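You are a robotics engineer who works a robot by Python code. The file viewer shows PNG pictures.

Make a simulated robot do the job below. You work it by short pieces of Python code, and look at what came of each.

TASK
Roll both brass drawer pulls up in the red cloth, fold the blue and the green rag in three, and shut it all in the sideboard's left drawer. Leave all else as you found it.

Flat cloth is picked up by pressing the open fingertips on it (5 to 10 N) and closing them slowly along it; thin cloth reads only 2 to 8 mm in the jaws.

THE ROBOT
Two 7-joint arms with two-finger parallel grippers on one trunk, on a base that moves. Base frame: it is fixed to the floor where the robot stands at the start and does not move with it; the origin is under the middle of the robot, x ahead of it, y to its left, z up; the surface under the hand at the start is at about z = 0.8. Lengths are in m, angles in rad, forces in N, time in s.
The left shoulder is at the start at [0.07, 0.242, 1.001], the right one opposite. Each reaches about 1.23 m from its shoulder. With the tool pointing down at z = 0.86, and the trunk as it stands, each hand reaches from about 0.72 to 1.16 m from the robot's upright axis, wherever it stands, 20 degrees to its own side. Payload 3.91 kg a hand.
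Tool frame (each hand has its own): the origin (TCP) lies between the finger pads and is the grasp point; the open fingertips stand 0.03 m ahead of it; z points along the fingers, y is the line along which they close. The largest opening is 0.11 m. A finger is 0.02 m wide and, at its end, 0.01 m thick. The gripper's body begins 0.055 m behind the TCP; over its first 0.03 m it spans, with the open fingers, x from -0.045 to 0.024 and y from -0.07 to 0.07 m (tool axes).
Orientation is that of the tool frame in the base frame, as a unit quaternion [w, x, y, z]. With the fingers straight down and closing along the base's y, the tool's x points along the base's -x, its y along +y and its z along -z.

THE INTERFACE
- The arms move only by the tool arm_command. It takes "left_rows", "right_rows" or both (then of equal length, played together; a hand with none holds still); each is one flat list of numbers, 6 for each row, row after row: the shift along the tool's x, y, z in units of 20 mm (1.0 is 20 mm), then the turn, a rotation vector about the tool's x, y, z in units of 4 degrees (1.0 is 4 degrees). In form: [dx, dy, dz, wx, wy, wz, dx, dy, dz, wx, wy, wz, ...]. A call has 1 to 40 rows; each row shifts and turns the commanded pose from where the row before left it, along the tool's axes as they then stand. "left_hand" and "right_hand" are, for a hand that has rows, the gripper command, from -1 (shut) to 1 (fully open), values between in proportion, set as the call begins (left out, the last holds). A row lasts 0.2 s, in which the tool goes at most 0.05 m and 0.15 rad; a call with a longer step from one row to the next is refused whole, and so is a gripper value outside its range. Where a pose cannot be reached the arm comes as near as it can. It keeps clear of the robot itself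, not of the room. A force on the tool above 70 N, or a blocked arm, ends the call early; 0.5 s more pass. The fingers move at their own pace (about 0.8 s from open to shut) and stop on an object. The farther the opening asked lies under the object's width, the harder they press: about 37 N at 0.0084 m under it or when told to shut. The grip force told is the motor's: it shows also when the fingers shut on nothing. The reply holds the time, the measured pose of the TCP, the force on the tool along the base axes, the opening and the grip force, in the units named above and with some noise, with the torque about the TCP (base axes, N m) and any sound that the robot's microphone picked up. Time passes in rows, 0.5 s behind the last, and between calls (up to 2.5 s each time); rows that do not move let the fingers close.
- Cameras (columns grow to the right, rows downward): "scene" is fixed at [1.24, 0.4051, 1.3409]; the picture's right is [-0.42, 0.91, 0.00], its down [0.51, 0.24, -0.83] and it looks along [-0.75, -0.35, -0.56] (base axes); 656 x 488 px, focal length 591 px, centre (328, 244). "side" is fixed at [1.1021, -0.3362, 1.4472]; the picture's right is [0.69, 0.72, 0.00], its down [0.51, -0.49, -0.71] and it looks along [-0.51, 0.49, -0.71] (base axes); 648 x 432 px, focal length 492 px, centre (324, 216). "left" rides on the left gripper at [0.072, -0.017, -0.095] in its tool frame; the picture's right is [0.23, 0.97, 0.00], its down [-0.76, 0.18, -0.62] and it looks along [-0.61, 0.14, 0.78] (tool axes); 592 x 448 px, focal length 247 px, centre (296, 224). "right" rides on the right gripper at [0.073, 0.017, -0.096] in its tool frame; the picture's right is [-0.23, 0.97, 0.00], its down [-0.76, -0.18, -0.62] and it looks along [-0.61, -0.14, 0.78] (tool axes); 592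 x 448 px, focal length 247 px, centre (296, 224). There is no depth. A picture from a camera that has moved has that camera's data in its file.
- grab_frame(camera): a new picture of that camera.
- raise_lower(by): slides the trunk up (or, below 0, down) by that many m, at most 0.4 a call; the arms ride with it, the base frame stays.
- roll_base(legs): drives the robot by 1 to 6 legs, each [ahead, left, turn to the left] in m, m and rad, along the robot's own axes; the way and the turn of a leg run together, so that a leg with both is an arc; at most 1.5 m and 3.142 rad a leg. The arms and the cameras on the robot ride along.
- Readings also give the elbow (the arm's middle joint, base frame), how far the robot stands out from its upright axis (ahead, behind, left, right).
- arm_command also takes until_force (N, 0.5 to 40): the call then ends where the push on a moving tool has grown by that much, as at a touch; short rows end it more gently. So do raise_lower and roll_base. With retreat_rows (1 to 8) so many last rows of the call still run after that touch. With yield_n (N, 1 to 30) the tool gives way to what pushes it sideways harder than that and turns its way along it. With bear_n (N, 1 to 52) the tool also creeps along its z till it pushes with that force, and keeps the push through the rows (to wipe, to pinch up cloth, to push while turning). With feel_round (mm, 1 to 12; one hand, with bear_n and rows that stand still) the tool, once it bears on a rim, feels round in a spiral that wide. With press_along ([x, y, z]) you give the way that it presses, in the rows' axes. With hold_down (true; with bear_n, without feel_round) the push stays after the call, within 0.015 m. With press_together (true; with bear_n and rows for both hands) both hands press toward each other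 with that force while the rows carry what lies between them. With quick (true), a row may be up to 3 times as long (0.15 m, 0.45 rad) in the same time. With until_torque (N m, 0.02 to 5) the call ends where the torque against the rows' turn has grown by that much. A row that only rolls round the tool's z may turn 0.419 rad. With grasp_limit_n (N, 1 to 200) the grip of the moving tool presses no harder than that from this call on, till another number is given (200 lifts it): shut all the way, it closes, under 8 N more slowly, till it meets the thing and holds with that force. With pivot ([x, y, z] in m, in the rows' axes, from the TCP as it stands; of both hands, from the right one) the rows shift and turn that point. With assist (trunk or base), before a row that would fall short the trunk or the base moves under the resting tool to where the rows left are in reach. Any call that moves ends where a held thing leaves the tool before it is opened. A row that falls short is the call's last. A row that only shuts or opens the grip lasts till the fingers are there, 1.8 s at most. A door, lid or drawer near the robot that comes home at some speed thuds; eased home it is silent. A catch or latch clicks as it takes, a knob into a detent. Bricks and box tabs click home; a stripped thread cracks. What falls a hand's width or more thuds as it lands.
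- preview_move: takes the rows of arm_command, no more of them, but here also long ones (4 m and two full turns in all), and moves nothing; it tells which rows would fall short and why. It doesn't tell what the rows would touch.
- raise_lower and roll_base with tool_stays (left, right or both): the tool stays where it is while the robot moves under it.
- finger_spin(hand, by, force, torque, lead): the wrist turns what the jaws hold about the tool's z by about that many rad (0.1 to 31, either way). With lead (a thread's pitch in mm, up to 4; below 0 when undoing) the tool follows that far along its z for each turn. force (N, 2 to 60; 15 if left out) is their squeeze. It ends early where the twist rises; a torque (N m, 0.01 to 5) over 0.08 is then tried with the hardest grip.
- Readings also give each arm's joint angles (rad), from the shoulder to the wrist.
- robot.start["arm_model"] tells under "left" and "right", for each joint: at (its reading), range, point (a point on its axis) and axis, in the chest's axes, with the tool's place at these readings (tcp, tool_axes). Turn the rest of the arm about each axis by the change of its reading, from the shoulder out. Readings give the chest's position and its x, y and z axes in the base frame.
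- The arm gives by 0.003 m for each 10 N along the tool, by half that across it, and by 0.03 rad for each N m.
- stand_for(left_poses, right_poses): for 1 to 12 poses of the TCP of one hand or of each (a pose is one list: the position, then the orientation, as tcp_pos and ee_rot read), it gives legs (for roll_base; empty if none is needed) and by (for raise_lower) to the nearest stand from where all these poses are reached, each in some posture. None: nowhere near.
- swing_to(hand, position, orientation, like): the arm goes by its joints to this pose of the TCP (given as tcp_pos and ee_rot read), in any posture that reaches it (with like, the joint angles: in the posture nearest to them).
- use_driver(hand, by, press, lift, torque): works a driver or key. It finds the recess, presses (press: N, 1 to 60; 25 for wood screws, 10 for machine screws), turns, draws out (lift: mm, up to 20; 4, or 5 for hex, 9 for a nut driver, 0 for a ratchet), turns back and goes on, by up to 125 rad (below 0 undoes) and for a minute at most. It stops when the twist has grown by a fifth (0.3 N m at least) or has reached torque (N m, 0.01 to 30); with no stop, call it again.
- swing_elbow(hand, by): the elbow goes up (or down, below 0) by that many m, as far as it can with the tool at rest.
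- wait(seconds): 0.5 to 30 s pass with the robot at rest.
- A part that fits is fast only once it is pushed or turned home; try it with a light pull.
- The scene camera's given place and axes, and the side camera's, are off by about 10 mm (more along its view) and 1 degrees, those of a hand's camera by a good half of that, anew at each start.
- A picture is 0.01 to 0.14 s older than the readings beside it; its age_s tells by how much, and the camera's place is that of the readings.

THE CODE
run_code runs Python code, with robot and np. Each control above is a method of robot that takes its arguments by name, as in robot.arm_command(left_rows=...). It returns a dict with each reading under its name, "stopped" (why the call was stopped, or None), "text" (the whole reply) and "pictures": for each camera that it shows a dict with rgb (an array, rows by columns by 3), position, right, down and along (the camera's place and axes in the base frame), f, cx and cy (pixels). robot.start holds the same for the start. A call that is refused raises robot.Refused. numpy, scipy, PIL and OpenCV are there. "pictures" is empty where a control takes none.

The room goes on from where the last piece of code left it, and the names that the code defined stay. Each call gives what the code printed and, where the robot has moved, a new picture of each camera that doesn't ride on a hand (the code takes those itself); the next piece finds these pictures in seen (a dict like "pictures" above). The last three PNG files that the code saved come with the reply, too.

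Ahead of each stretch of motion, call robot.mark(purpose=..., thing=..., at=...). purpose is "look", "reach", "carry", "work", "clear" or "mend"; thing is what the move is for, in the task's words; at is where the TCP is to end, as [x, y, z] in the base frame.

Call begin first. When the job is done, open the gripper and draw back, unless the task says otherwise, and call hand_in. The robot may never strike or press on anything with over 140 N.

Request:
begin()

```text
The code runs in /workdir/runs/start0.
time: 0.0
left_tcp_pos: [0.5809, 0.4332, 1.0157]
left_ee_rot: [-0.001, 0.0, 1.0, 0.0]
left_force: [0.0, 0.0, 0.0]
left_torque: [0.0, 0.0, 0.0]
left_gripper_width: 0.1099
left_grip_force: 0.0
left_joint angles: [2.438, 1.297, -2.105, 2.117, 1.909, -1.719, 0.785]
left_elbow: [0.199, 0.754, 1.124]
right_tcp_pos: [0.7245, -0.1486, 1.0139]
right_ee_rot: [-0.002, 0.001, 1.0, 0.0]
right_force: [0.0, 0.0, 0.0]
right_torque: [0.0, 0.0, 0.0]
right_gripper_width: 0.1099
right_grip_force: 0.2
right_joint angles: [1.885, 0.744, -1.573, 1.854, -1.292, 1.703, -2.011]
right_elbow: [0.472, -0.581, 1.132]
trunk travel left (down, up): [-0.446, 0.494]
robot x, y, heading: [-0.0, 0.0019, 0.0]
stands out: [0.78, 0.27, 0.85, 0.66]
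chest position: [0.0081, 0.0018, 1.0002]
chest axes: [[1.0, -0.0001, -0.0081], [0.0001, 1.0, -0.0018], [0.0081, 0.0018, 1.0]]
at 0 s; pictures: scene, side
```

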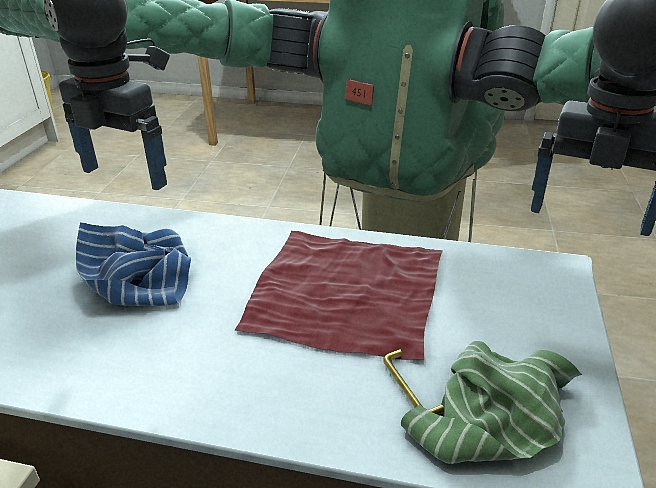

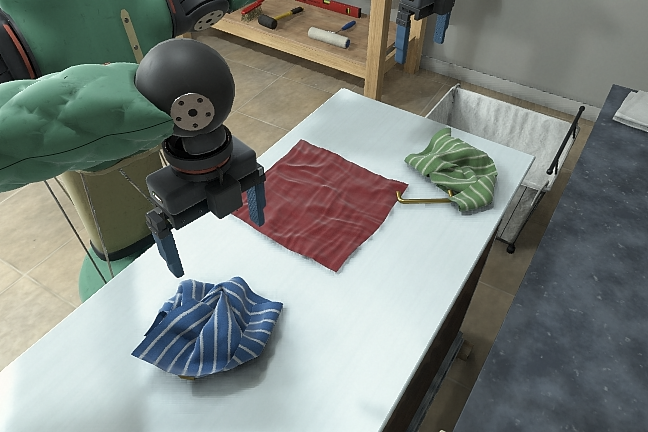

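```python
import numpy as np, cv2
from PIL import Image
print(robot.start.keys())
for k,v in robot.start.items():
    if k not in ('pictures','text'): print(k, v)
P={}
for c in ['scene','side','left','right']:
    r=robot.grab_frame(camera=c)
    p=r['pictures'][c]; P[c]=p
    print(c,{k:v for k,v in p.items() if k!='rgb'})
def save(p,name,s=2,box=None):
    im=Image.fromarray(np.asarray(p['rgb']).astype(np.uint8))
    if box: im=im.crop(box)
    im=im.resize((int(im.width*s),int(im.height*s)),Image.LANCZOS); im.save(name)
save(P['left'],'l.png'); save(P['right'],'r.png')
```

```text
dict_keys(['stopped', 'text', 'time', 'left_tcp_pos', 'left_ee_rot', 'left_force', 'left_torque', 'left_gripper_width', 'left_grip_force', 'left_joint angles', 'left_elbow', 'right_tcp_pos', 'right_ee_rot', 'right_force', 'right_torque', 'right_gripper_width', 'right_grip_force', 'right_joint angles', 'right_elbow', 'trunk travel left (down, up)', 'robot x, y, heading', 'stands out', 'chest position', 'chest axes', 'pictures', 'arm_model'])
stopped None
time 0.0
left_tcp_pos [0.5809, 0.4332, 1.0157]
left_ee_rot [-0.001, 0.0, 1.0, 0.0]
left_force [0.0, 0.0, 0.0]
left_torque [0.0, 0.0, 0.0]
left_gripper_width 0.1099
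left_grip_force 0.0
left_joint angles [2.438, 1.297, -2.105, 2.117, 1.909, -1.719, 0.785]
left_elbow [0.199, 0.754, 1.124]
right_tcp_pos [0.7245, -0.1486, 1.0139]
right_ee_rot [-0.002, 0.001, 1.0, 0.0]
right_force [0.0, 0.0, 0.0]
right_torque [0.0, 0.0, 0.0]
right_gripper_width 0.1099
right_grip_force 0.2
right_joint angles [1.885, 0.744, -1.573, 1.854, -1.292, 1.703, -2.011]
right_elbow [0.472, -0.581, 1.132]
trunk travel left (down, up) [-0.446, 0.494]
robot x, y, heading [-0.0, 0.0019, 0.0]
stands out [0.78, 0.27, 0.85, 0.66]
chest position [0.0081, 0.0018, 1.0002]
chest axes [[1.0, -0.0001, -0.0081], [0.0001, 1.0, -0.0018], [0.0081, 0.0018, 1.0]]
arm_model {'left': {'at': [2.43753, 1.29591, -2.10452, 2.11691, 1.90922, -1.71845, 0.78592], 'range': [[-1.15192, 2.96706], [-0.40143, 2.56563], [-2.56563, 2.56563], [0.03491, 2.51327], [-2.86234, 2.86234], [-2.00713, 2.00713], [-3.00197, 3.00197]], 'point': [[0.0619, 0.1541, 0.0015], [0.0619, 0.2407, 0.0017], [0.0901, 0.3968, 0.0357], [0.1902, 0.7523, 0.1267], [0.3249, 0.6665, 0.1641], [0.5616, 0.429, 0.2168], [0.5624, 0.4292, 0.1618]], 'axis': [[0.0, -1.0, -0.0018], [-0.7674, -0.0012, 0.6411], [-0.174, -0.9621, -0.21], [0.3467, 0.1397, -0.9275], [-0.6973, 0.6998, -0.1552], [-0.7069, -0.7072, -0.0129], [-0.0149, -0.0034, 0.9999]], 'slides': [False, False, False, False, False, False, False], 'tcp': [0.5644, 0.4296, 0.0269], 'tool_axes': [[-0.9999, -0.0006, -0.0149], [-0.0007, 1.0, 0.0034], [0.0149, 0.0034, -0.9999]]}, 'right': {'at': [1.88513, 0.74351, -1.57219, 1.85337, -1.29154, 1.70431, -2.01062], 'range': [[-1.15192, 2.96706], [-0.40143, 2.56563], [-2.56563, 2.56563], [0.03491, 2.51327], [-2.86234, 2.86234], [-2.00713, 2.00713], [-3.00197, 3.00197]], 'point': [[0.0619, -0.1577, 0.0009], [0.0619, -0.2443, 0.0008], [0.1752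, -0.3542, 0.0384], [0.4634, -0.5833, 0.1342], [0.5623, -0.4568, 0.1673], [0.7057, -0.1528, 0.2152], [0.7064, -0.1526, 0.1602]], 'axis': [[0.0, -1.0, -0.0018], [0.3169, 0.0017, -0.9485], [0.6982, -0.6773, 0.232], [-0.316, -0.0007, 0.9488], [0.4222, 0.8954, 0.1412], [-0.9038, 0.4278, -0.0101], [0.0127, 0.0031, -0.9999]], 'slides': [False, False, False, False, False, False, False], 'tcp': [0.7081, -0.1522, 0.0253], 'tool_axes': [[-0.9999, 0.0022, -0.0127], [0.0022, 1.0, 0.0031], [0.0127, 0.0031, -0.9999]]}}
scene {'position': array([1.24  , 0.4051, 1.3409]), 'right': array([-0.4207,  0.9072,  0.    ]), 'down': array([ 0.5087,  0.2359, -0.828 ]), 'along': array([-0.7511, -0.3484, -0.5607]), 'f': 590.9, 'cx': 328.0, 'cy': 244.0, 'age_s': 0.093}
side {'position': array([ 1.1021, -0.3362,  1.4472]), 'right': array([0.6912, 0.7226, 0.    ]), 'down': array([ 0.5113, -0.4891, -0.7067]), 'along': array([-0.5107,  0.4885, -0.7075]), 'f': 491.7, 'cx': 324.0, 'cy': 216.0, 'age_s': 0.116}
left {'position': array([0.5082, 0.4162, 1.1109]), 'right': array([-2.260e-01,  9.741e-01, -1.000e-04]), 'down': array([0.762 , 0.1769, 0.623 ]), 'along': array([ 0.6069,  0.1407, -0.7822]), 'f': 247.2, 'cx': 296.0, 'cy': 224.0, 'age_s': 0.1}
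right {'position': array([ 0.652 , -0.1311,  1.1093]), 'right': array([ 0.231 ,  0.9729, -0.0012]), 'down': array([ 0.7625, -0.1803,  0.6214]), 'along': array([ 0.6044, -0.1444, -0.7836]), 'f': 247.2, 'cx': 296.0, 'cy': 224.0, 'age_s': 0.097}
at 0 s; pictures: l.png, r.png
```

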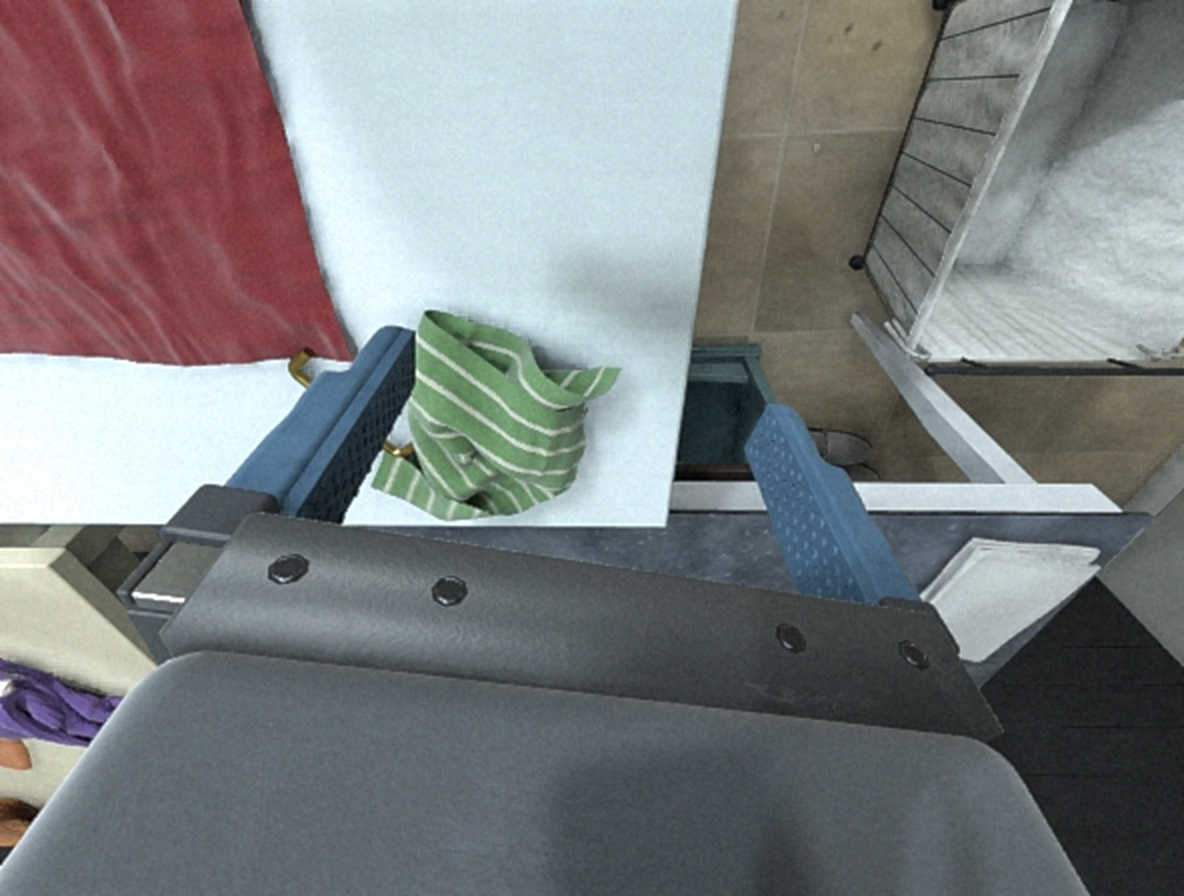

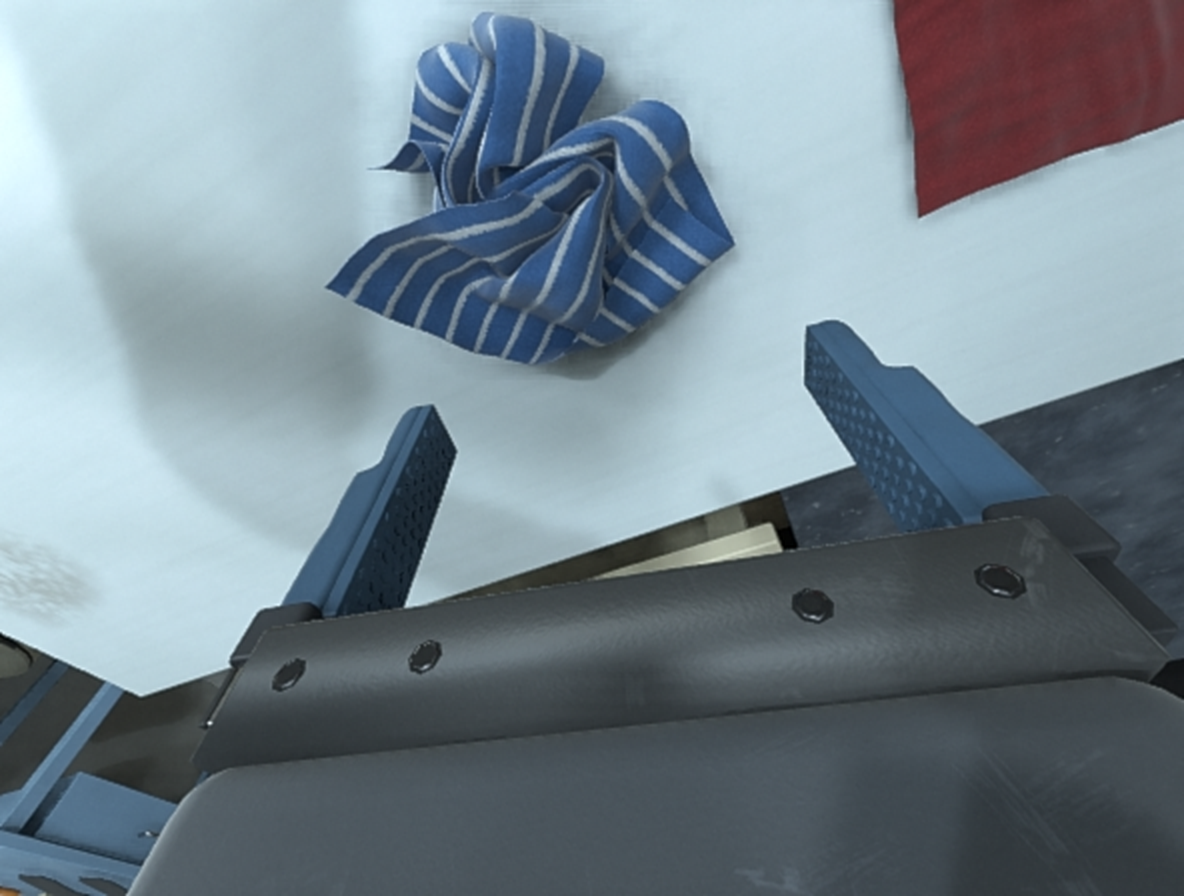

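```python
save(P['scene'],'a.png',2.2); save(P['side'],'b.png',2.2)
```

```text
at 0 s; pictures: a.png, b.png
```

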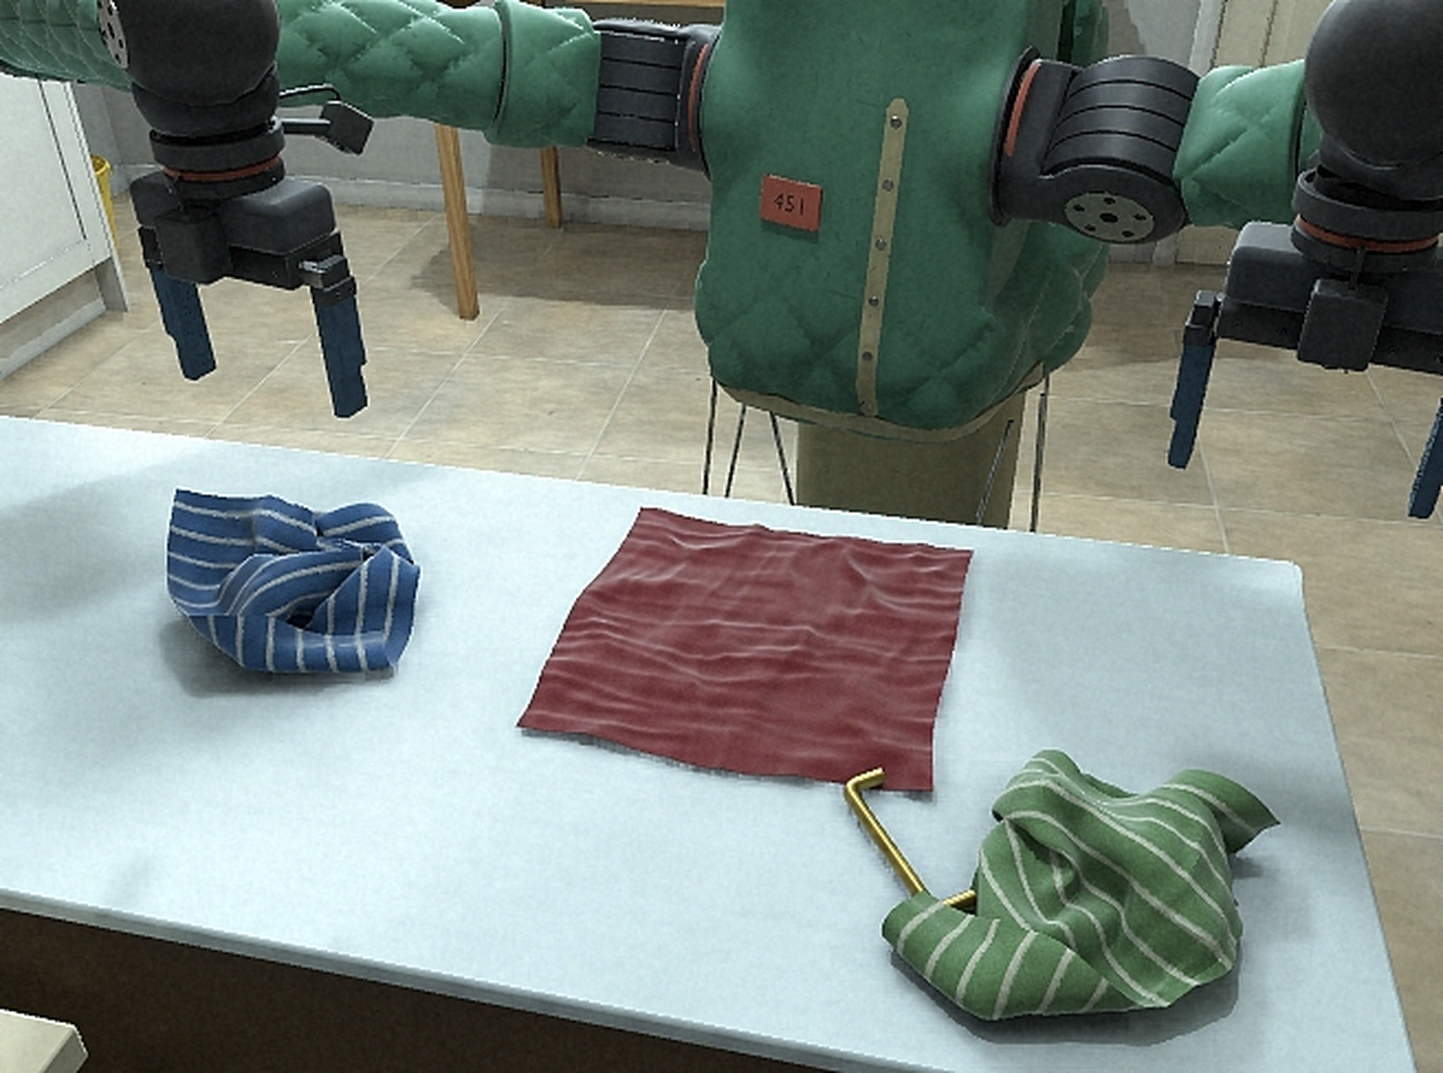

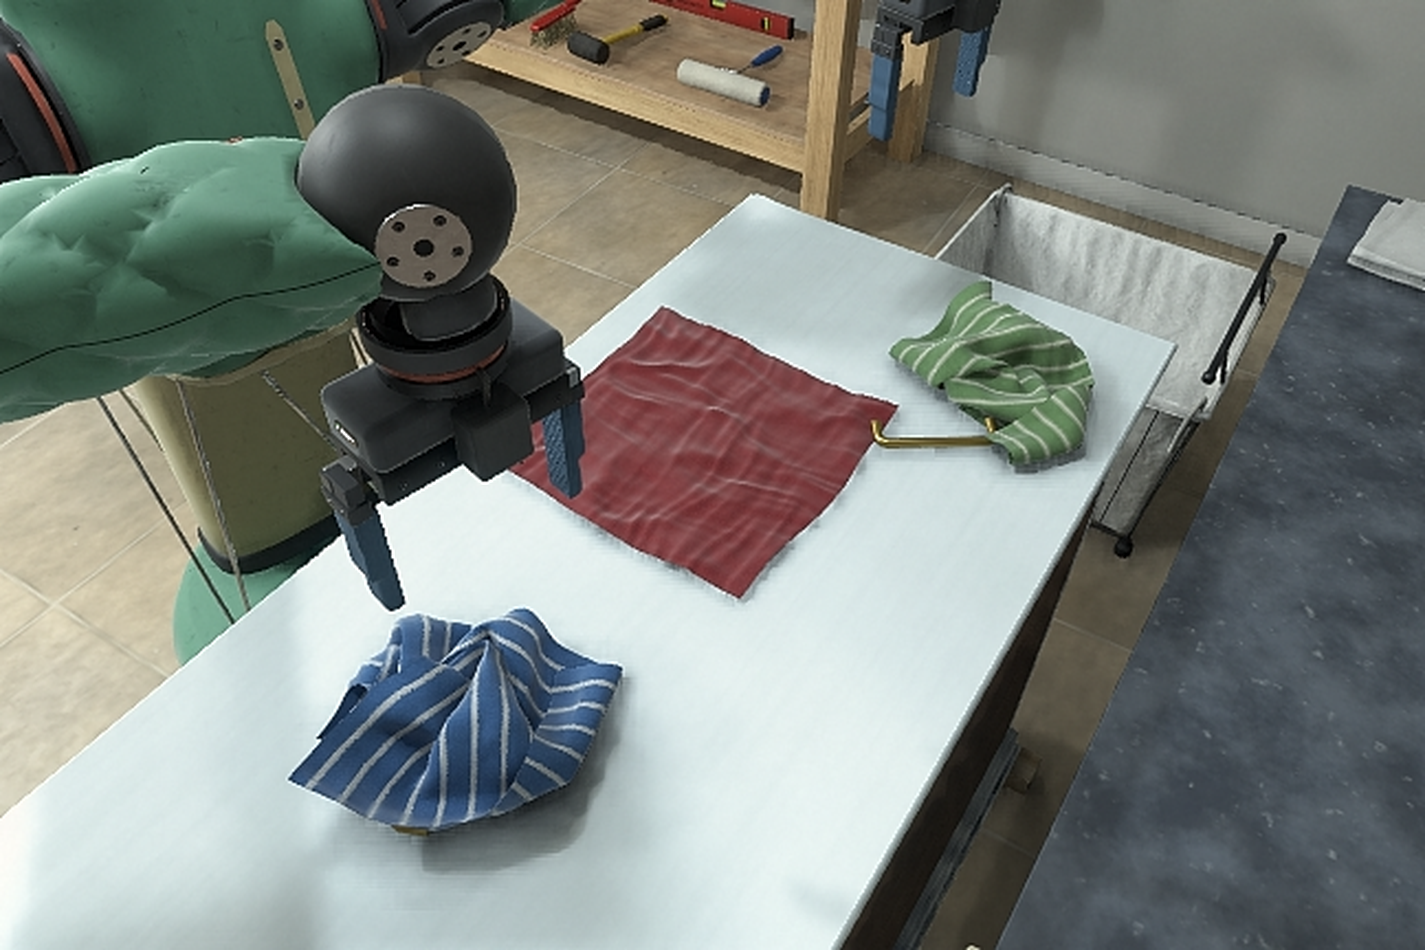

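```python
def ray(p,u,v):
    d=np.array(p['along'])+np.array(p['right'])*(u-p['cx'])/p['f']+np.array(p['down'])*(v-p['cy'])/p['f']
    return np.array(p['position']),d/np.linalg.norm(d)
def onz(p,u,v,z=0.8):
    o,d=ray(p,u,v); return o+d*(z-o[2])/d[2]
def proj(p,X):
    d=np.array(X)-p['position']; w=d@p['along']
    return np.array([p['cx']+p['f']*(d@p['right'])/w,p['cy']+p['f']*(d@p['down'])/w])
def tri(*obs):
    A=np.zeros((3,3));b=np.zeros(3);R=[]
    for p,u,v in obs:
        o,d=ray(p,u,v);M=np.eye(3)-np.outer(d,d);A+=M;b+=M@o;R.append((M,o))
    X=np.linalg.solve(A,b)
    return X,[round(float(np.linalg.norm(M@(X-o))),4) for M,o in R]
np.set_printoptions(precision=4,suppress=True)
S=2.2
sc,sd,L,Rr=P['scene'],P['side'],P['left'],P['right']
print('red NL',tri((sc,973/S,550/S),(sd,664/S,306/S)))
print('red FL',tri((sc,932/S,791/S),(sd,898/S,405/S),(L,354/2,361/2)))
print('red FR',tri((sc,517/S,725/S),(sd,740/S,598/S),(Rr,919/2,217/2)))
print('top NL',tri((sc,1300/S,562/S),(sd,754/S,194/S)))
print('top FL',tri((L,666/2,526/2),(sd,1175/S,343/S)))
print('green tip',tri((sc,1280/S,823/S),(L,621/2,368/2),(sd,990/S,282/S)))
print('blue tip',tri((sc,176/S,489/S),(Rr,327/2,287/2),(sd,289/S,778/S)))
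print('blue tip2',tri((sc,391/S,668/S),(Rr,735/2,243/2),(sd,623/S,667/S)))
for n,p,u,v in [('red NR',sc,641/S,508/S),('near edge',sc,0,416/S),('far edge',sc,0,886/S),('near',sd,0,818/S),('far',sd,835/S,950/S),('FR',Rr,143/2,696/2),('Redge',Rr,0,632/2),('Far',Rr,592,358/2),('Ledge',L,738/2,0)]:
    print(n,onz(p,u,v))
```

```text
red NL (array([0.4309, 0.2406, 0.793 ]), [0.0073, 0.0073])
red FL (array([0.7003, 0.2897, 0.8064]), [0.0052, 0.0102, 0.0072])
red FR (array([0.7559, 0.0355, 0.8046]), [0.008, 0.0094, 0.0095])
top NL (array([0.3359, 0.4645, 0.7878]), [0.0073, 0.0073])
top FL (array([0.8151, 0.5541, 0.8051]), [0.0028, 0.0028])
green tip (array([0.6585, 0.4708, 0.8252]), [0.0084, 0.0017, 0.0089])
blue tip (array([ 0.6983, -0.2832,  0.8598]), [0.0123, 0.0122, 0.0123])
blue tip2 (array([ 0.7445, -0.0682,  0.8062]), [0.0096, 0.0105, 0.0106])
red NR [ 0.5057 -0.0037  0.8   ]
near edge [ 0.6084 -0.572   0.8   ]
far edge [ 0.9769 -0.1396  0.8   ]
near [ 0.5434 -0.4353  0.8   ]
far [ 0.9697 -0.1101  0.8   ]
FR [ 1.1625 -0.8658  0.8   ]
Redge [ 0.9954 -0.9039  0.8   ]
Far [0.9076 0.2317 0.8   ]
Ledge [0.4735 0.4781 0.8   ]
at 0 s; pictures: none, as the robot has not moved
```

```python
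from PIL import ImageDraw
def crop(p,box,s=6,step=10,marks=()):
    im=Image.fromarray(np.asarray(p['rgb']).astype(np.uint8)).crop(box)
    im=im.resize((int(im.width*s),int(im.height*s)),Image.BICUBIC)
    d=ImageDraw.Draw(im)
    for x in range((box[0]//step+1)*step,box[2],step):
        X=(x-box[0])*s; d.line([(X,0),(X,6)],fill=(255,255,0)); d.text((X+2,6),str(x),fill=(255,255,0))
        for y in range((box[1]//step+1)*step,box[3],step):
            Y=(y-box[1])*s; d.point([(X,Y),(X+1,Y),(X,Y+1),(X-1,Y),(X,Y-1)],fill=(255,0,255))
    for y in range((box[1]//step+1)*step,box[3],step):
        Y=(y-box[1])*s; d.line([(0,Y),(6,Y)],fill=(255,255,0)); d.text((8,Y-4),str(y),fill=(255,255,0))
    for m in marks:
        X,Y=(m[0]-box[0])*s,(m[1]-box[1])*s
        d.ellipse([X-3,Y-3,X+3,Y+3],outline=(255,0,0))
    return im
def sheet(ims,name,cols=3):
    w=max(i.width for i in ims);h=max(i.height for i in ims);rows=(len(ims)+cols-1)//cols
    o=Image.new('RGB',(w*cols+4*cols,h*rows+4*rows))
    for k,i in enumerate(ims): o.paste(i,((k%cols)*(w+4),(k//cols)*(h+4)))
    o.save(name)
from scipy.spatial.transform import Rotation as Rot
def q2R(q): return Rot.from_quat([q[1],q[2],q[3],q[0]]).as_matrix()
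def R2q(R):
    q=Rot.from_matrix(R).as_quat(); return [q[3],q[0],q[1],q[2]]
def tips(st,h):
    R=q2R(st[h+'_ee_rot']);p=np.array(st[h+'_tcp_pos']);w=st[h+'_gripper_width']/2
    return [p+R@np.array([0,s*(w+0.005),0.03]) for s in(-1,1)]
def tipcorners(st,h):
    R=q2R(st[h+'_ee_rot']);p=np.array(st[h+'_tcp_pos']);w=st[h+'_gripper_width']/2
    return [p+R@np.array([x,s*(w+t),0.03]) for s in(-1,1) for x in(-.01,.01) for t in (0,.01)]
st=robot.start
ims=[]
for c in ['scene','side']:
  for h in ['left','right']:
    for t in tips(st,h):
        u=proj(P[c],t);print(c,h,t,u)
        b=(int(u[0])-22,int(u[1])-26,int(u[0])+22,int(u[1])+18)
        ims.append(crop(P[c],b,8,marks=[proj(P[c],x) for x in tipcorners(st,h)]))
sheet(ims,'a.png',4)
ims=[]
for h in ['left','right']:
    for t in tips(st,h):
        u=proj(P[h],t);print(h,u)
        b=(int(u[0])-40,int(u[1])-35,int(u[0])+40,int(u[1])+45)
        ims.append(crop(P[h],b,7,marks=[proj(P[h],x) for x in tipcorners(st,h)]))
sheet(ims,'b.png',2)
```

```text
scene left [0.5808 0.3732 0.9857] [536.106  203.1833]
scene left [0.5808 0.4931 0.9857] [646.0663 225.8004]
scene right [ 0.7243 -0.2085  0.9839] [ 77.4848 161.7651]
scene right [ 0.7245 -0.0886  0.9839] [148.2059 179.3261]
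side left [0.5808 0.3732 0.9857] [403.7546  65.5665]
side left [0.5808 0.4931 0.9857] [441.7655  45.4997]
side right [ 0.7243 -0.2085  0.9839] [181.5566 276.537 ]
side right [ 0.7245 -0.0886  0.9839] [261.0634 226.1708]
left [190.1165 169.0132]
left [390.7    209.3866]
right [201.5435 209.6951]
right [401.8195 168.9131]
at 0 s; pictures: a.png, b.png
```

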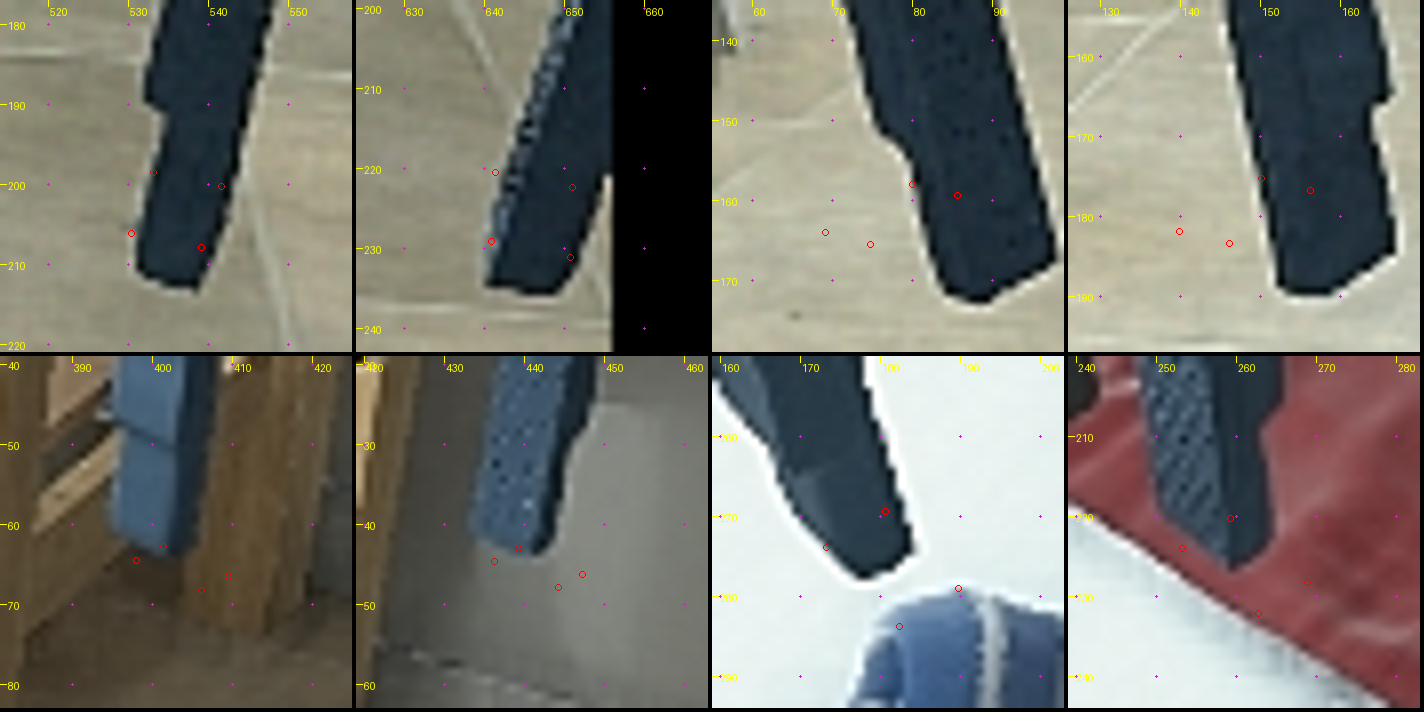

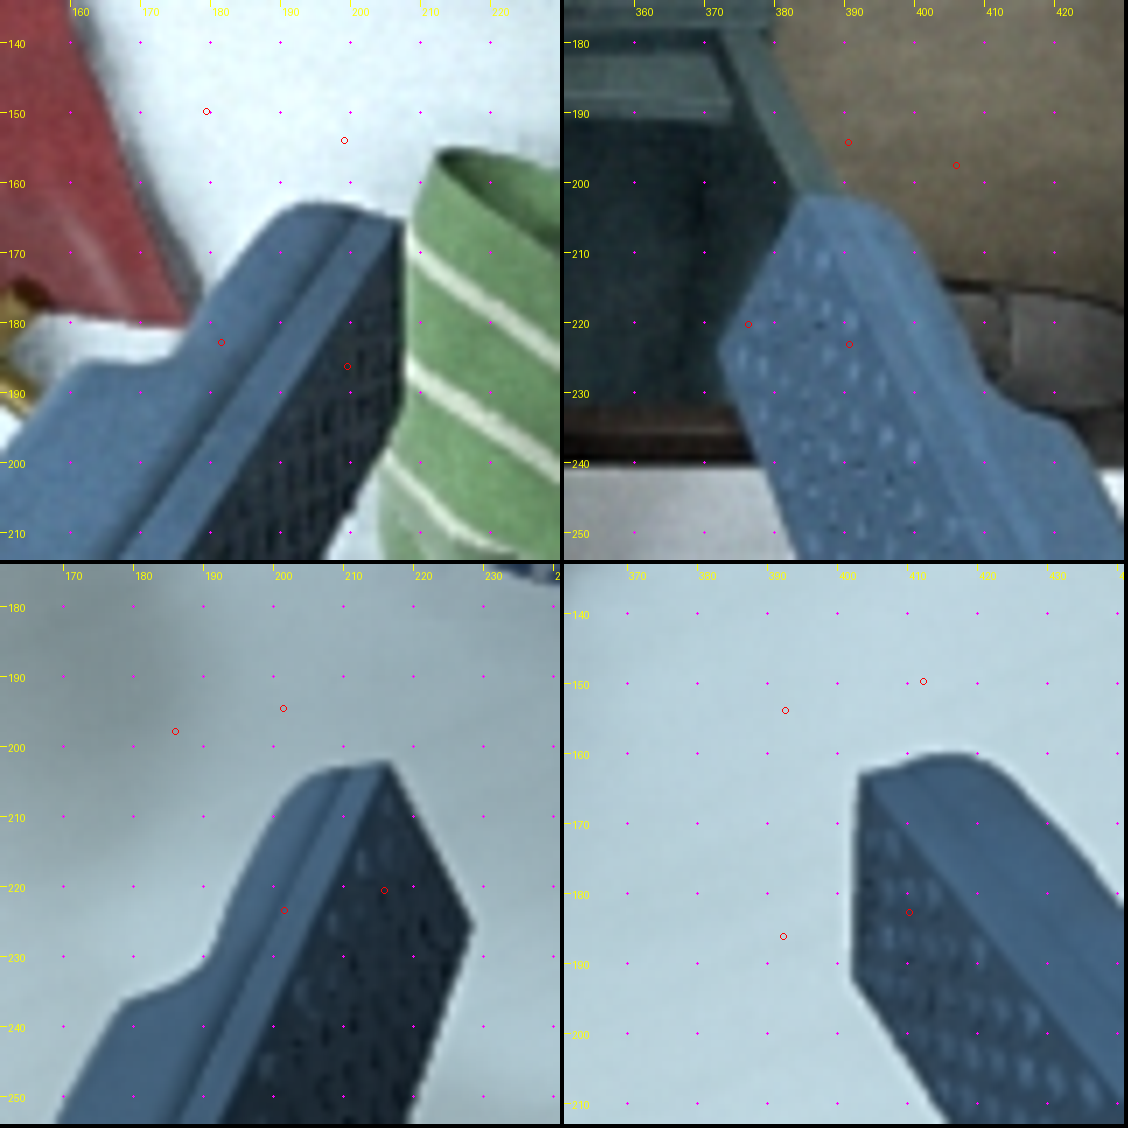

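```python
pts={'redNL':[('scene',442,250),('side',302,139)],
'redFL':[('scene',424,360),('side',408,184),('left',177,180)],
'redFR':[('scene',235,330),('side',336,272),('right',459,108)],
'topNL':[('scene',591,256),('side',343,88)],
'topFL':[('left',333,263),('side',534,156)],
'gtip':[('scene',582,374),('left',310,184),('side',450,128)],
'btip':[('scene',80,222),('right',163,143),('side',131,354)],
'btip2':[('scene',178,304),('right',367,121),('side',283,303)],
'pullend':[('scene',401,352),('left',154,176),('side',398,192)]}
ims=[]
for n,o in pts.items():
    for c,u,v in o:
        im=crop(P[c],(u-15,v-15,u+15,v+15),8,5); ImageDraw.Draw(im).text((100,225),n+' '+c,fill=(255,0,0)); ims.append(im)
sheet(ims,'a.png',6)
```

```text
at 0 s; pictures: a.png
```

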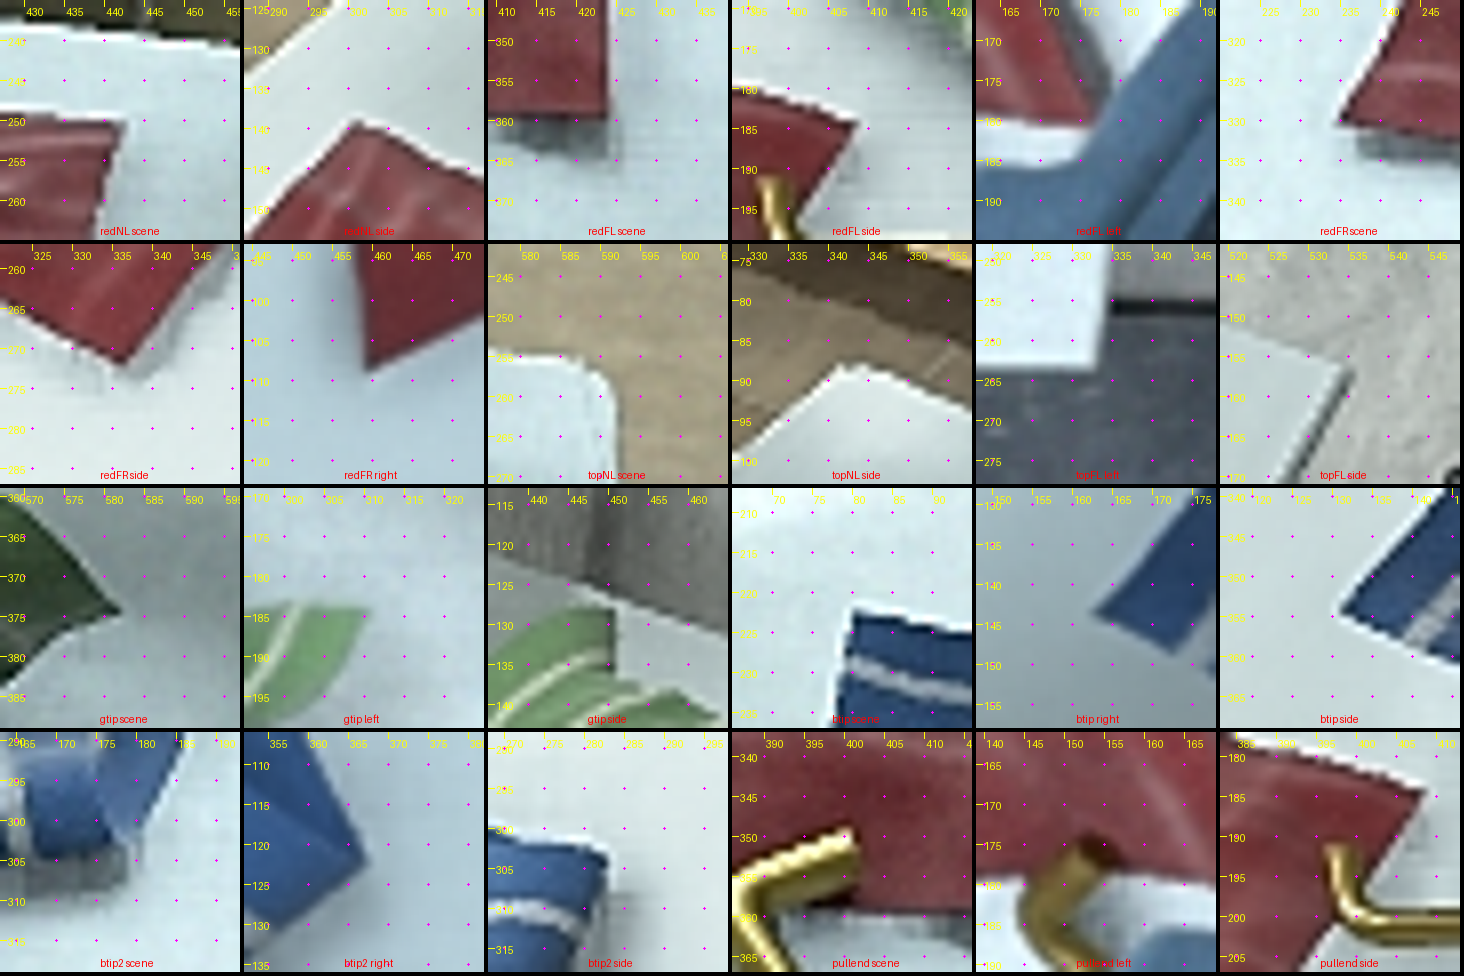

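```python
from scipy.optimize import least_squares
CAMS=['scene','side','left','right']
CAL={c:np.zeros(7) for c in CAMS}
def fix(p,c,cal=None):
    k=(cal or CAL)[c]
    M=np.array([p['right'],p['down'],p['along']]).T
    U,_,Vt=np.linalg.svd(M);M=U@Vt
    M2=M@Rot.from_rotvec(k[3:6]).as_matrix()
    q=dict(p);q['position']=np.array(p['position'])+M@k[:3]
    q['right'],q['down'],q['along']=M2.T; q['f']=p['f']*(1+k[6]); return q
# known points: (cam,pic,X,uv,sigma)
KN=[]
def addtip(c,p,st,h,i,shift,sig=0.8):
    t=tips(st,h)[i];KN.append((c,p,t,proj(p,t)+np.array(shift),sig))
for c,h,i,s in [('scene','left',0,(.2,5.2)),('scene','left',1,(-.8,5.1)),('scene','right',0,(13.2,7.8)),('scene','right',1,(11.5,7.4)),
 ('side','left',0,(-3.9,-3.8)),('side','left',1,(-3.4,-3.7)),('side','right',0,(-5.5,-4.9)),('side','right',1,(-3.2,-4.8))]:
    addtip(c,P[c],st,h,i,s)
def innermid(st,h,s):
    R=q2R(st[h+'_ee_rot']);return np.array(st[h+'_tcp_pos'])+R@np.array([0,s*st[h+'_gripper_width']/2,0.03])
KN+= [('left',L,innermid(st,'left',-1),np.array([207.8,179.5]),1.5),('left',L,innermid(st,'left',1),np.array([377.8,212.9]),1.5),
('right',Rr,innermid(st,'right',-1),np.array([222.6,214.2]),1.5),('right',Rr,innermid(st,'right',1),np.array([402.6,178]),1.5)]
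TIE={'redNL':[('scene',442.3,250.2),('side',301.5,138.8)],
'redFL':[('scene',424,360),('side',408.4,184.2),('left',177.3,180.8)],
'redFR':[('scene',234.5,330.4),('side',336.4,272.5),('right',459,109)],
'topFL':[('left',333,263.5),('side',534,156.3)],
'gtip':[('scene',582.4,374.4),('left',310.7,183.8),('side',450.7,127.8)],
'btip':[('scene',80,222.2),('right',162.5,143.8),('side',130.6,354.5)],
'btip2':[('scene',177.8,303.5),('right',367.5,122),('side',283,303.5)],
'pullend':[('scene',401.2,352),('left',154,176),('side',397.5,191.5)]}
TIES={n:[(c,P[c],u,v) for c,u,v in o] for n,o in TIE.items()}
def BA(fsig=1e-4,verbose=True):
    global CAL
    names=list(TIES)
    x0=np.r_[np.zeros(28),np.concatenate([tri(*[(p,u,v) for c,p,u,v in TIES[n]])[0] for n in names])]
    def res(x):
        cal={c:x[7*i:7*i+7] for i,c in enumerate(CAMS)};r=[]
        for c in CAMS:
            s=1 if c in('scene','side') else .6
            r+=list(cal[c]/(np.array([.008*s,.008*s,.015*s,.014*s,.014*s,.014*s,fsig])))
        for c,p,X,uv,sg in KN: r+=list((proj(fix(p,c,cal),X)-uv)/sg)
        for j,n in enumerate(names):
            for c,p,u,v in TIES[n]: r+=list((proj(fix(p,c,cal),x[28+3*j:31+3*j])-[u,v])/.7)
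        return np.array(r)
    s=least_squares(res,x0,x_scale=0.01)
    CAL={c:s.x[7*i:7*i+7] for i,c in enumerate(CAMS)}
    if verbose:
        print('cost',s.cost,len(s.fun)-len(x0));print(np.round(s.fun[28:],1))
        for c in CAMS: print(c,CAL[c])
        for j,n in enumerate(names): print(n,s.x[28+3*j:31+3*j])
BA(0.02);BA()
```

```text
cost 23.152911114310136 44
[ 0.4  0.8 -0.7  0.4  0.5 -0.1 -0.7 -0.4  0.8 -1.   0.3 -0.9  0.8 -0.1
 -1.6  0.  -0.2 -0.   0.3 -0.7  0.3 -0.1 -0.3  0.3 -0.   0.1 -0.  -0.1
  0.1 -0.1  0.4  0.2 -0.2 -0.2 -0.1  0.3 -0.2 -0.3  0.   0.  -0.6 -1.
  0.9 -0.7  0.7 -0.8  0.9  1.8 -2.8  2.8 -0.1  0.2 -0.2 -0.   0.2 -0.1
 -0.2 -0.3  0.  -0.3  0.4  0.3  0.1  0.  -0.3 -0.3  0.6  0.1]
scene [ 0.0042 -0.004  -0.0054  0.0033 -0.0148  0.0012 -0.0195]
side [ 0.0023 -0.0017  0.0033 -0.0119  0.0055 -0.0042 -0.0064]
left [ 0.0011 -0.002  -0.0118  0.0016 -0.0098  0.007   0.0035]
right [-0.0063 -0.0024 -0.0018  0.0067 -0.0056 -0.0014 -0.0177]
redNL [0.4451 0.2346 0.7998]
redFL [0.7035 0.2854 0.8038]
redFR [0.7586 0.0305 0.802 ]
topFL [0.8253 0.5565 0.7973]
gtip [0.6604 0.471  0.8199]
btip [ 0.7016 -0.2927  0.8622]
btip2 [ 0.7472 -0.0747  0.8054]
pullend [0.7025 0.2539 0.804 ]
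cost 25.356987367117185 44
[ 0.6  0.9 -0.9  0.4  0.5 -0.2 -0.6 -0.4  0.8 -1.2  0.4 -1.1  0.8 -0.2
 -1.6 -0.  -0.2 -0.1  0.4 -0.7  0.6 -0.1 -0.8  0.4 -0.   0.  -0.  -0.
  0.2 -0.2  0.4  0.3 -0.2 -0.2 -0.2  0.2 -0.3 -0.1  0.2 -0.  -0.6 -1.
  1.  -0.8  0.8 -0.8  0.8  1.9 -2.8  2.8 -0.2  0.4 -0.4 -0.   0.4 -0.2
 -0.3 -0.3  0.2 -0.3  0.2  0.4  0.1 -0.  -0.2 -0.3  0.5  0.1]
scene [ 0.0065 -0.0036 -0.0196  0.0038 -0.0176  0.001  -0.    ]
side [ 0.0008 -0.0009  0.0002 -0.0107  0.0076 -0.0046 -0.    ]
left [ 0.0011 -0.0021 -0.011   0.0012 -0.0103  0.0059  0.    ]
right [-0.0069 -0.0019 -0.0054  0.0099 -0.0027  0.     -0.    ]
redNL [0.4478 0.2334 0.8015]
redFL [0.7036 0.2852 0.8042]
redFR [0.7586 0.0305 0.8023]
topFL [0.8249 0.5563 0.7977]
gtip [0.6603 0.4708 0.8201]
btip [ 0.7017 -0.292   0.8622]
btip2 [ 0.7473 -0.0745  0.8058]
pullend [0.7026 0.2537 0.8044]
at 0 s; pictures: none, as the robot has not moved
```

```python
TIES['redFL']=TIES['redFL'][:2]
BA()
F={c:fix(P[c],c) for c in CAMS}
ZT=0.798
E={}
for n,c,u,v in [('near1','scene',0,416/S),('near2','scene',560,253.3),('far1','scene',0,886/S),('near3','side',0,818/S),('far2','side',835/S,950/S),('FR','right',143/2,696/2),('R','right',0,632/2),('far3','right',592,358/2),('Left','left',738/2,0),('FL','left',333,263.5)]:
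    E[n]=onz(F[c],u,v,ZT);print(n,E[n])
for a,b in [('near2','near1'),('near2','near3'),('FL','far1'),('FL','far2'),('FL','FR')]:
    d=E[a]-E[b];print(a,b,np.degrees(np.arctan2(-d[0],d[1])))
```

```text
cost 25.265686851561075 42
[ 0.6  0.9 -0.9  0.5  0.5 -0.2 -0.6 -0.4  0.8 -1.2  0.4 -1.1  0.8 -0.2
 -1.6 -0.  -0.3 -0.2  0.4 -0.7  0.6 -0.1 -0.8  0.4 -0.   0.  -0.  -0.
  0.1 -0.2  0.1  0.4 -0.2  0.2 -0.3 -0.1  0.2 -0.  -0.7 -1.1  1.1 -0.8
  0.8 -0.8  0.8  1.8 -2.8  2.8 -0.2  0.4 -0.4 -0.   0.4 -0.2 -0.3 -0.3
  0.2 -0.3  0.2  0.4  0.2  0.  -0.4 -0.3  0.6  0.1]
scene [ 0.0065 -0.0036 -0.0196  0.0039 -0.0176  0.0009 -0.    ]
side [ 0.0008 -0.0009  0.0002 -0.0106  0.0076 -0.0045 -0.    ]
left [ 0.0011 -0.0021 -0.0109  0.001  -0.01    0.0054  0.    ]
right [-0.0069 -0.0019 -0.0054  0.0099 -0.0027 -0.     -0.    ]
redNL [0.4477 0.2334 0.8016]
redFL [0.7033 0.2851 0.804 ]
redFR [0.7586 0.0305 0.8023]
topFL [0.8249 0.5564 0.7977]
gtip [0.6603 0.4708 0.8202]
btip [ 0.7017 -0.292   0.8622]
btip2 [ 0.7472 -0.0745  0.8058]
pullend [0.7027 0.2538 0.8045]
near1 [ 0.6022 -0.6244  0.798 ]
near2 [0.3706 0.4095 0.798 ]
far1 [ 0.9849 -0.1601  0.798 ]
near3 [ 0.5561 -0.433   0.798 ]
far2 [ 0.9789 -0.1093  0.798 ]
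FR [ 1.1514 -0.8717  0.798 ]
R [ 0.9862 -0.9136  0.798 ]
far3 [0.9009 0.2287 0.798 ]
Left [0.4647 0.4779 0.798 ]
FL [0.8264 0.5578 0.798 ]
near2 near1 12.627543755287478
near2 near3 12.420536422000287
FL far1 12.450451632578266
FL far2 12.873034325615365
FL FR 12.808961435195084
at 0 s; pictures: none, as the robot has not moved
```

```python
TIES['gtip']=TIES['gtip'][:2]
BA(verbose=False)
F={c:fix(P[c],c) for c in CAMS}
TH=np.radians(12.65)
RB=Rot.from_rotvec([0,0,TH]).as_matrix()
def W(u,v=None,z=None):
    a=np.array(u,float) if v is None else np.array([u,v,z],float)
    return RB@a
def B(X): return RB.T@np.array(X,float)
for n in E: print(n,B(E[n]))
def topview(p,z=0.802,ur=(0.38,0.98),vr=(-0.75,0.42),ppm=1200,step=0.05):
    us=np.arange(ur[1],ur[0],-1/ppm);vs=np.arange(vr[1],vr[0],-1/ppm)
    V,U=np.meshgrid(vs,us);X=np.stack([U,V,np.full_like(U,z)],-1)@RB.T-p['position']
    w=X@p['along'];w=np.where(w>1e-3,w,1e-6)
    mx=(p['cx']+p['f']*(X@p['right'])/w-.5).astype(np.float32);my=(p['cy']+p['f']*(X@p['down'])/w-.5).astype(np.float32)
    im=Image.fromarray(cv2.remap(np.asarray(p['rgb']).astype(np.uint8),np.clip(mx,-9,2000),np.clip(my,-9,2000),cv2.INTER_CUBIC));d=ImageDraw.Draw(im)
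    for u in np.arange(np.ceil(ur[0]/step)*step,ur[1],step):
        Y=(ur[1]-u)*ppm;d.text((2,Y-5),'%.2f'%u,fill=(255,0,255))
        for v in np.arange(np.ceil(vr[0]/step)*step,vr[1],step):
            Xx=(vr[1]-v)*ppm;d.line([(Xx-3,Y),(Xx+3,Y)],fill=(255,0,255));d.line([(Xx,Y-3),(Xx,Y+3)],fill=(255,0,255))
    for v in np.arange(np.ceil(vr[0]/step)*step,vr[1],step): d.text(((vr[1]-v)*ppm-12,2),'%.2f'%v,fill=(255,0,255))
    return im
topview(F['scene']).save('a.png');topview(F['side']).save('b.png')
sheet([topview(F['left'],vr=(-0.1,0.42),ppm=1400),topview(F['right'],vr=(-0.55,-0.03),ppm=1400)],'c.png',2)
```

```text
near1 [ 0.4509 -0.7412  0.798 ]
near2 [0.4513 0.3184 0.798 ]
far1 [ 0.9259 -0.3719  0.798 ]
near3 [ 0.4478 -0.5443  0.798 ]
far2 [ 0.9312 -0.3211  0.798 ]
FR [ 0.9326 -1.1027  0.798 ]
R [ 0.7622 -1.1074  0.798 ]
far3 [0.9291 0.0259 0.798 ]
Left [0.5581 0.3645 0.798 ]
FL [0.9285 0.3633 0.798 ]
at 0 s; pictures: a.png, b.png, c.png
```

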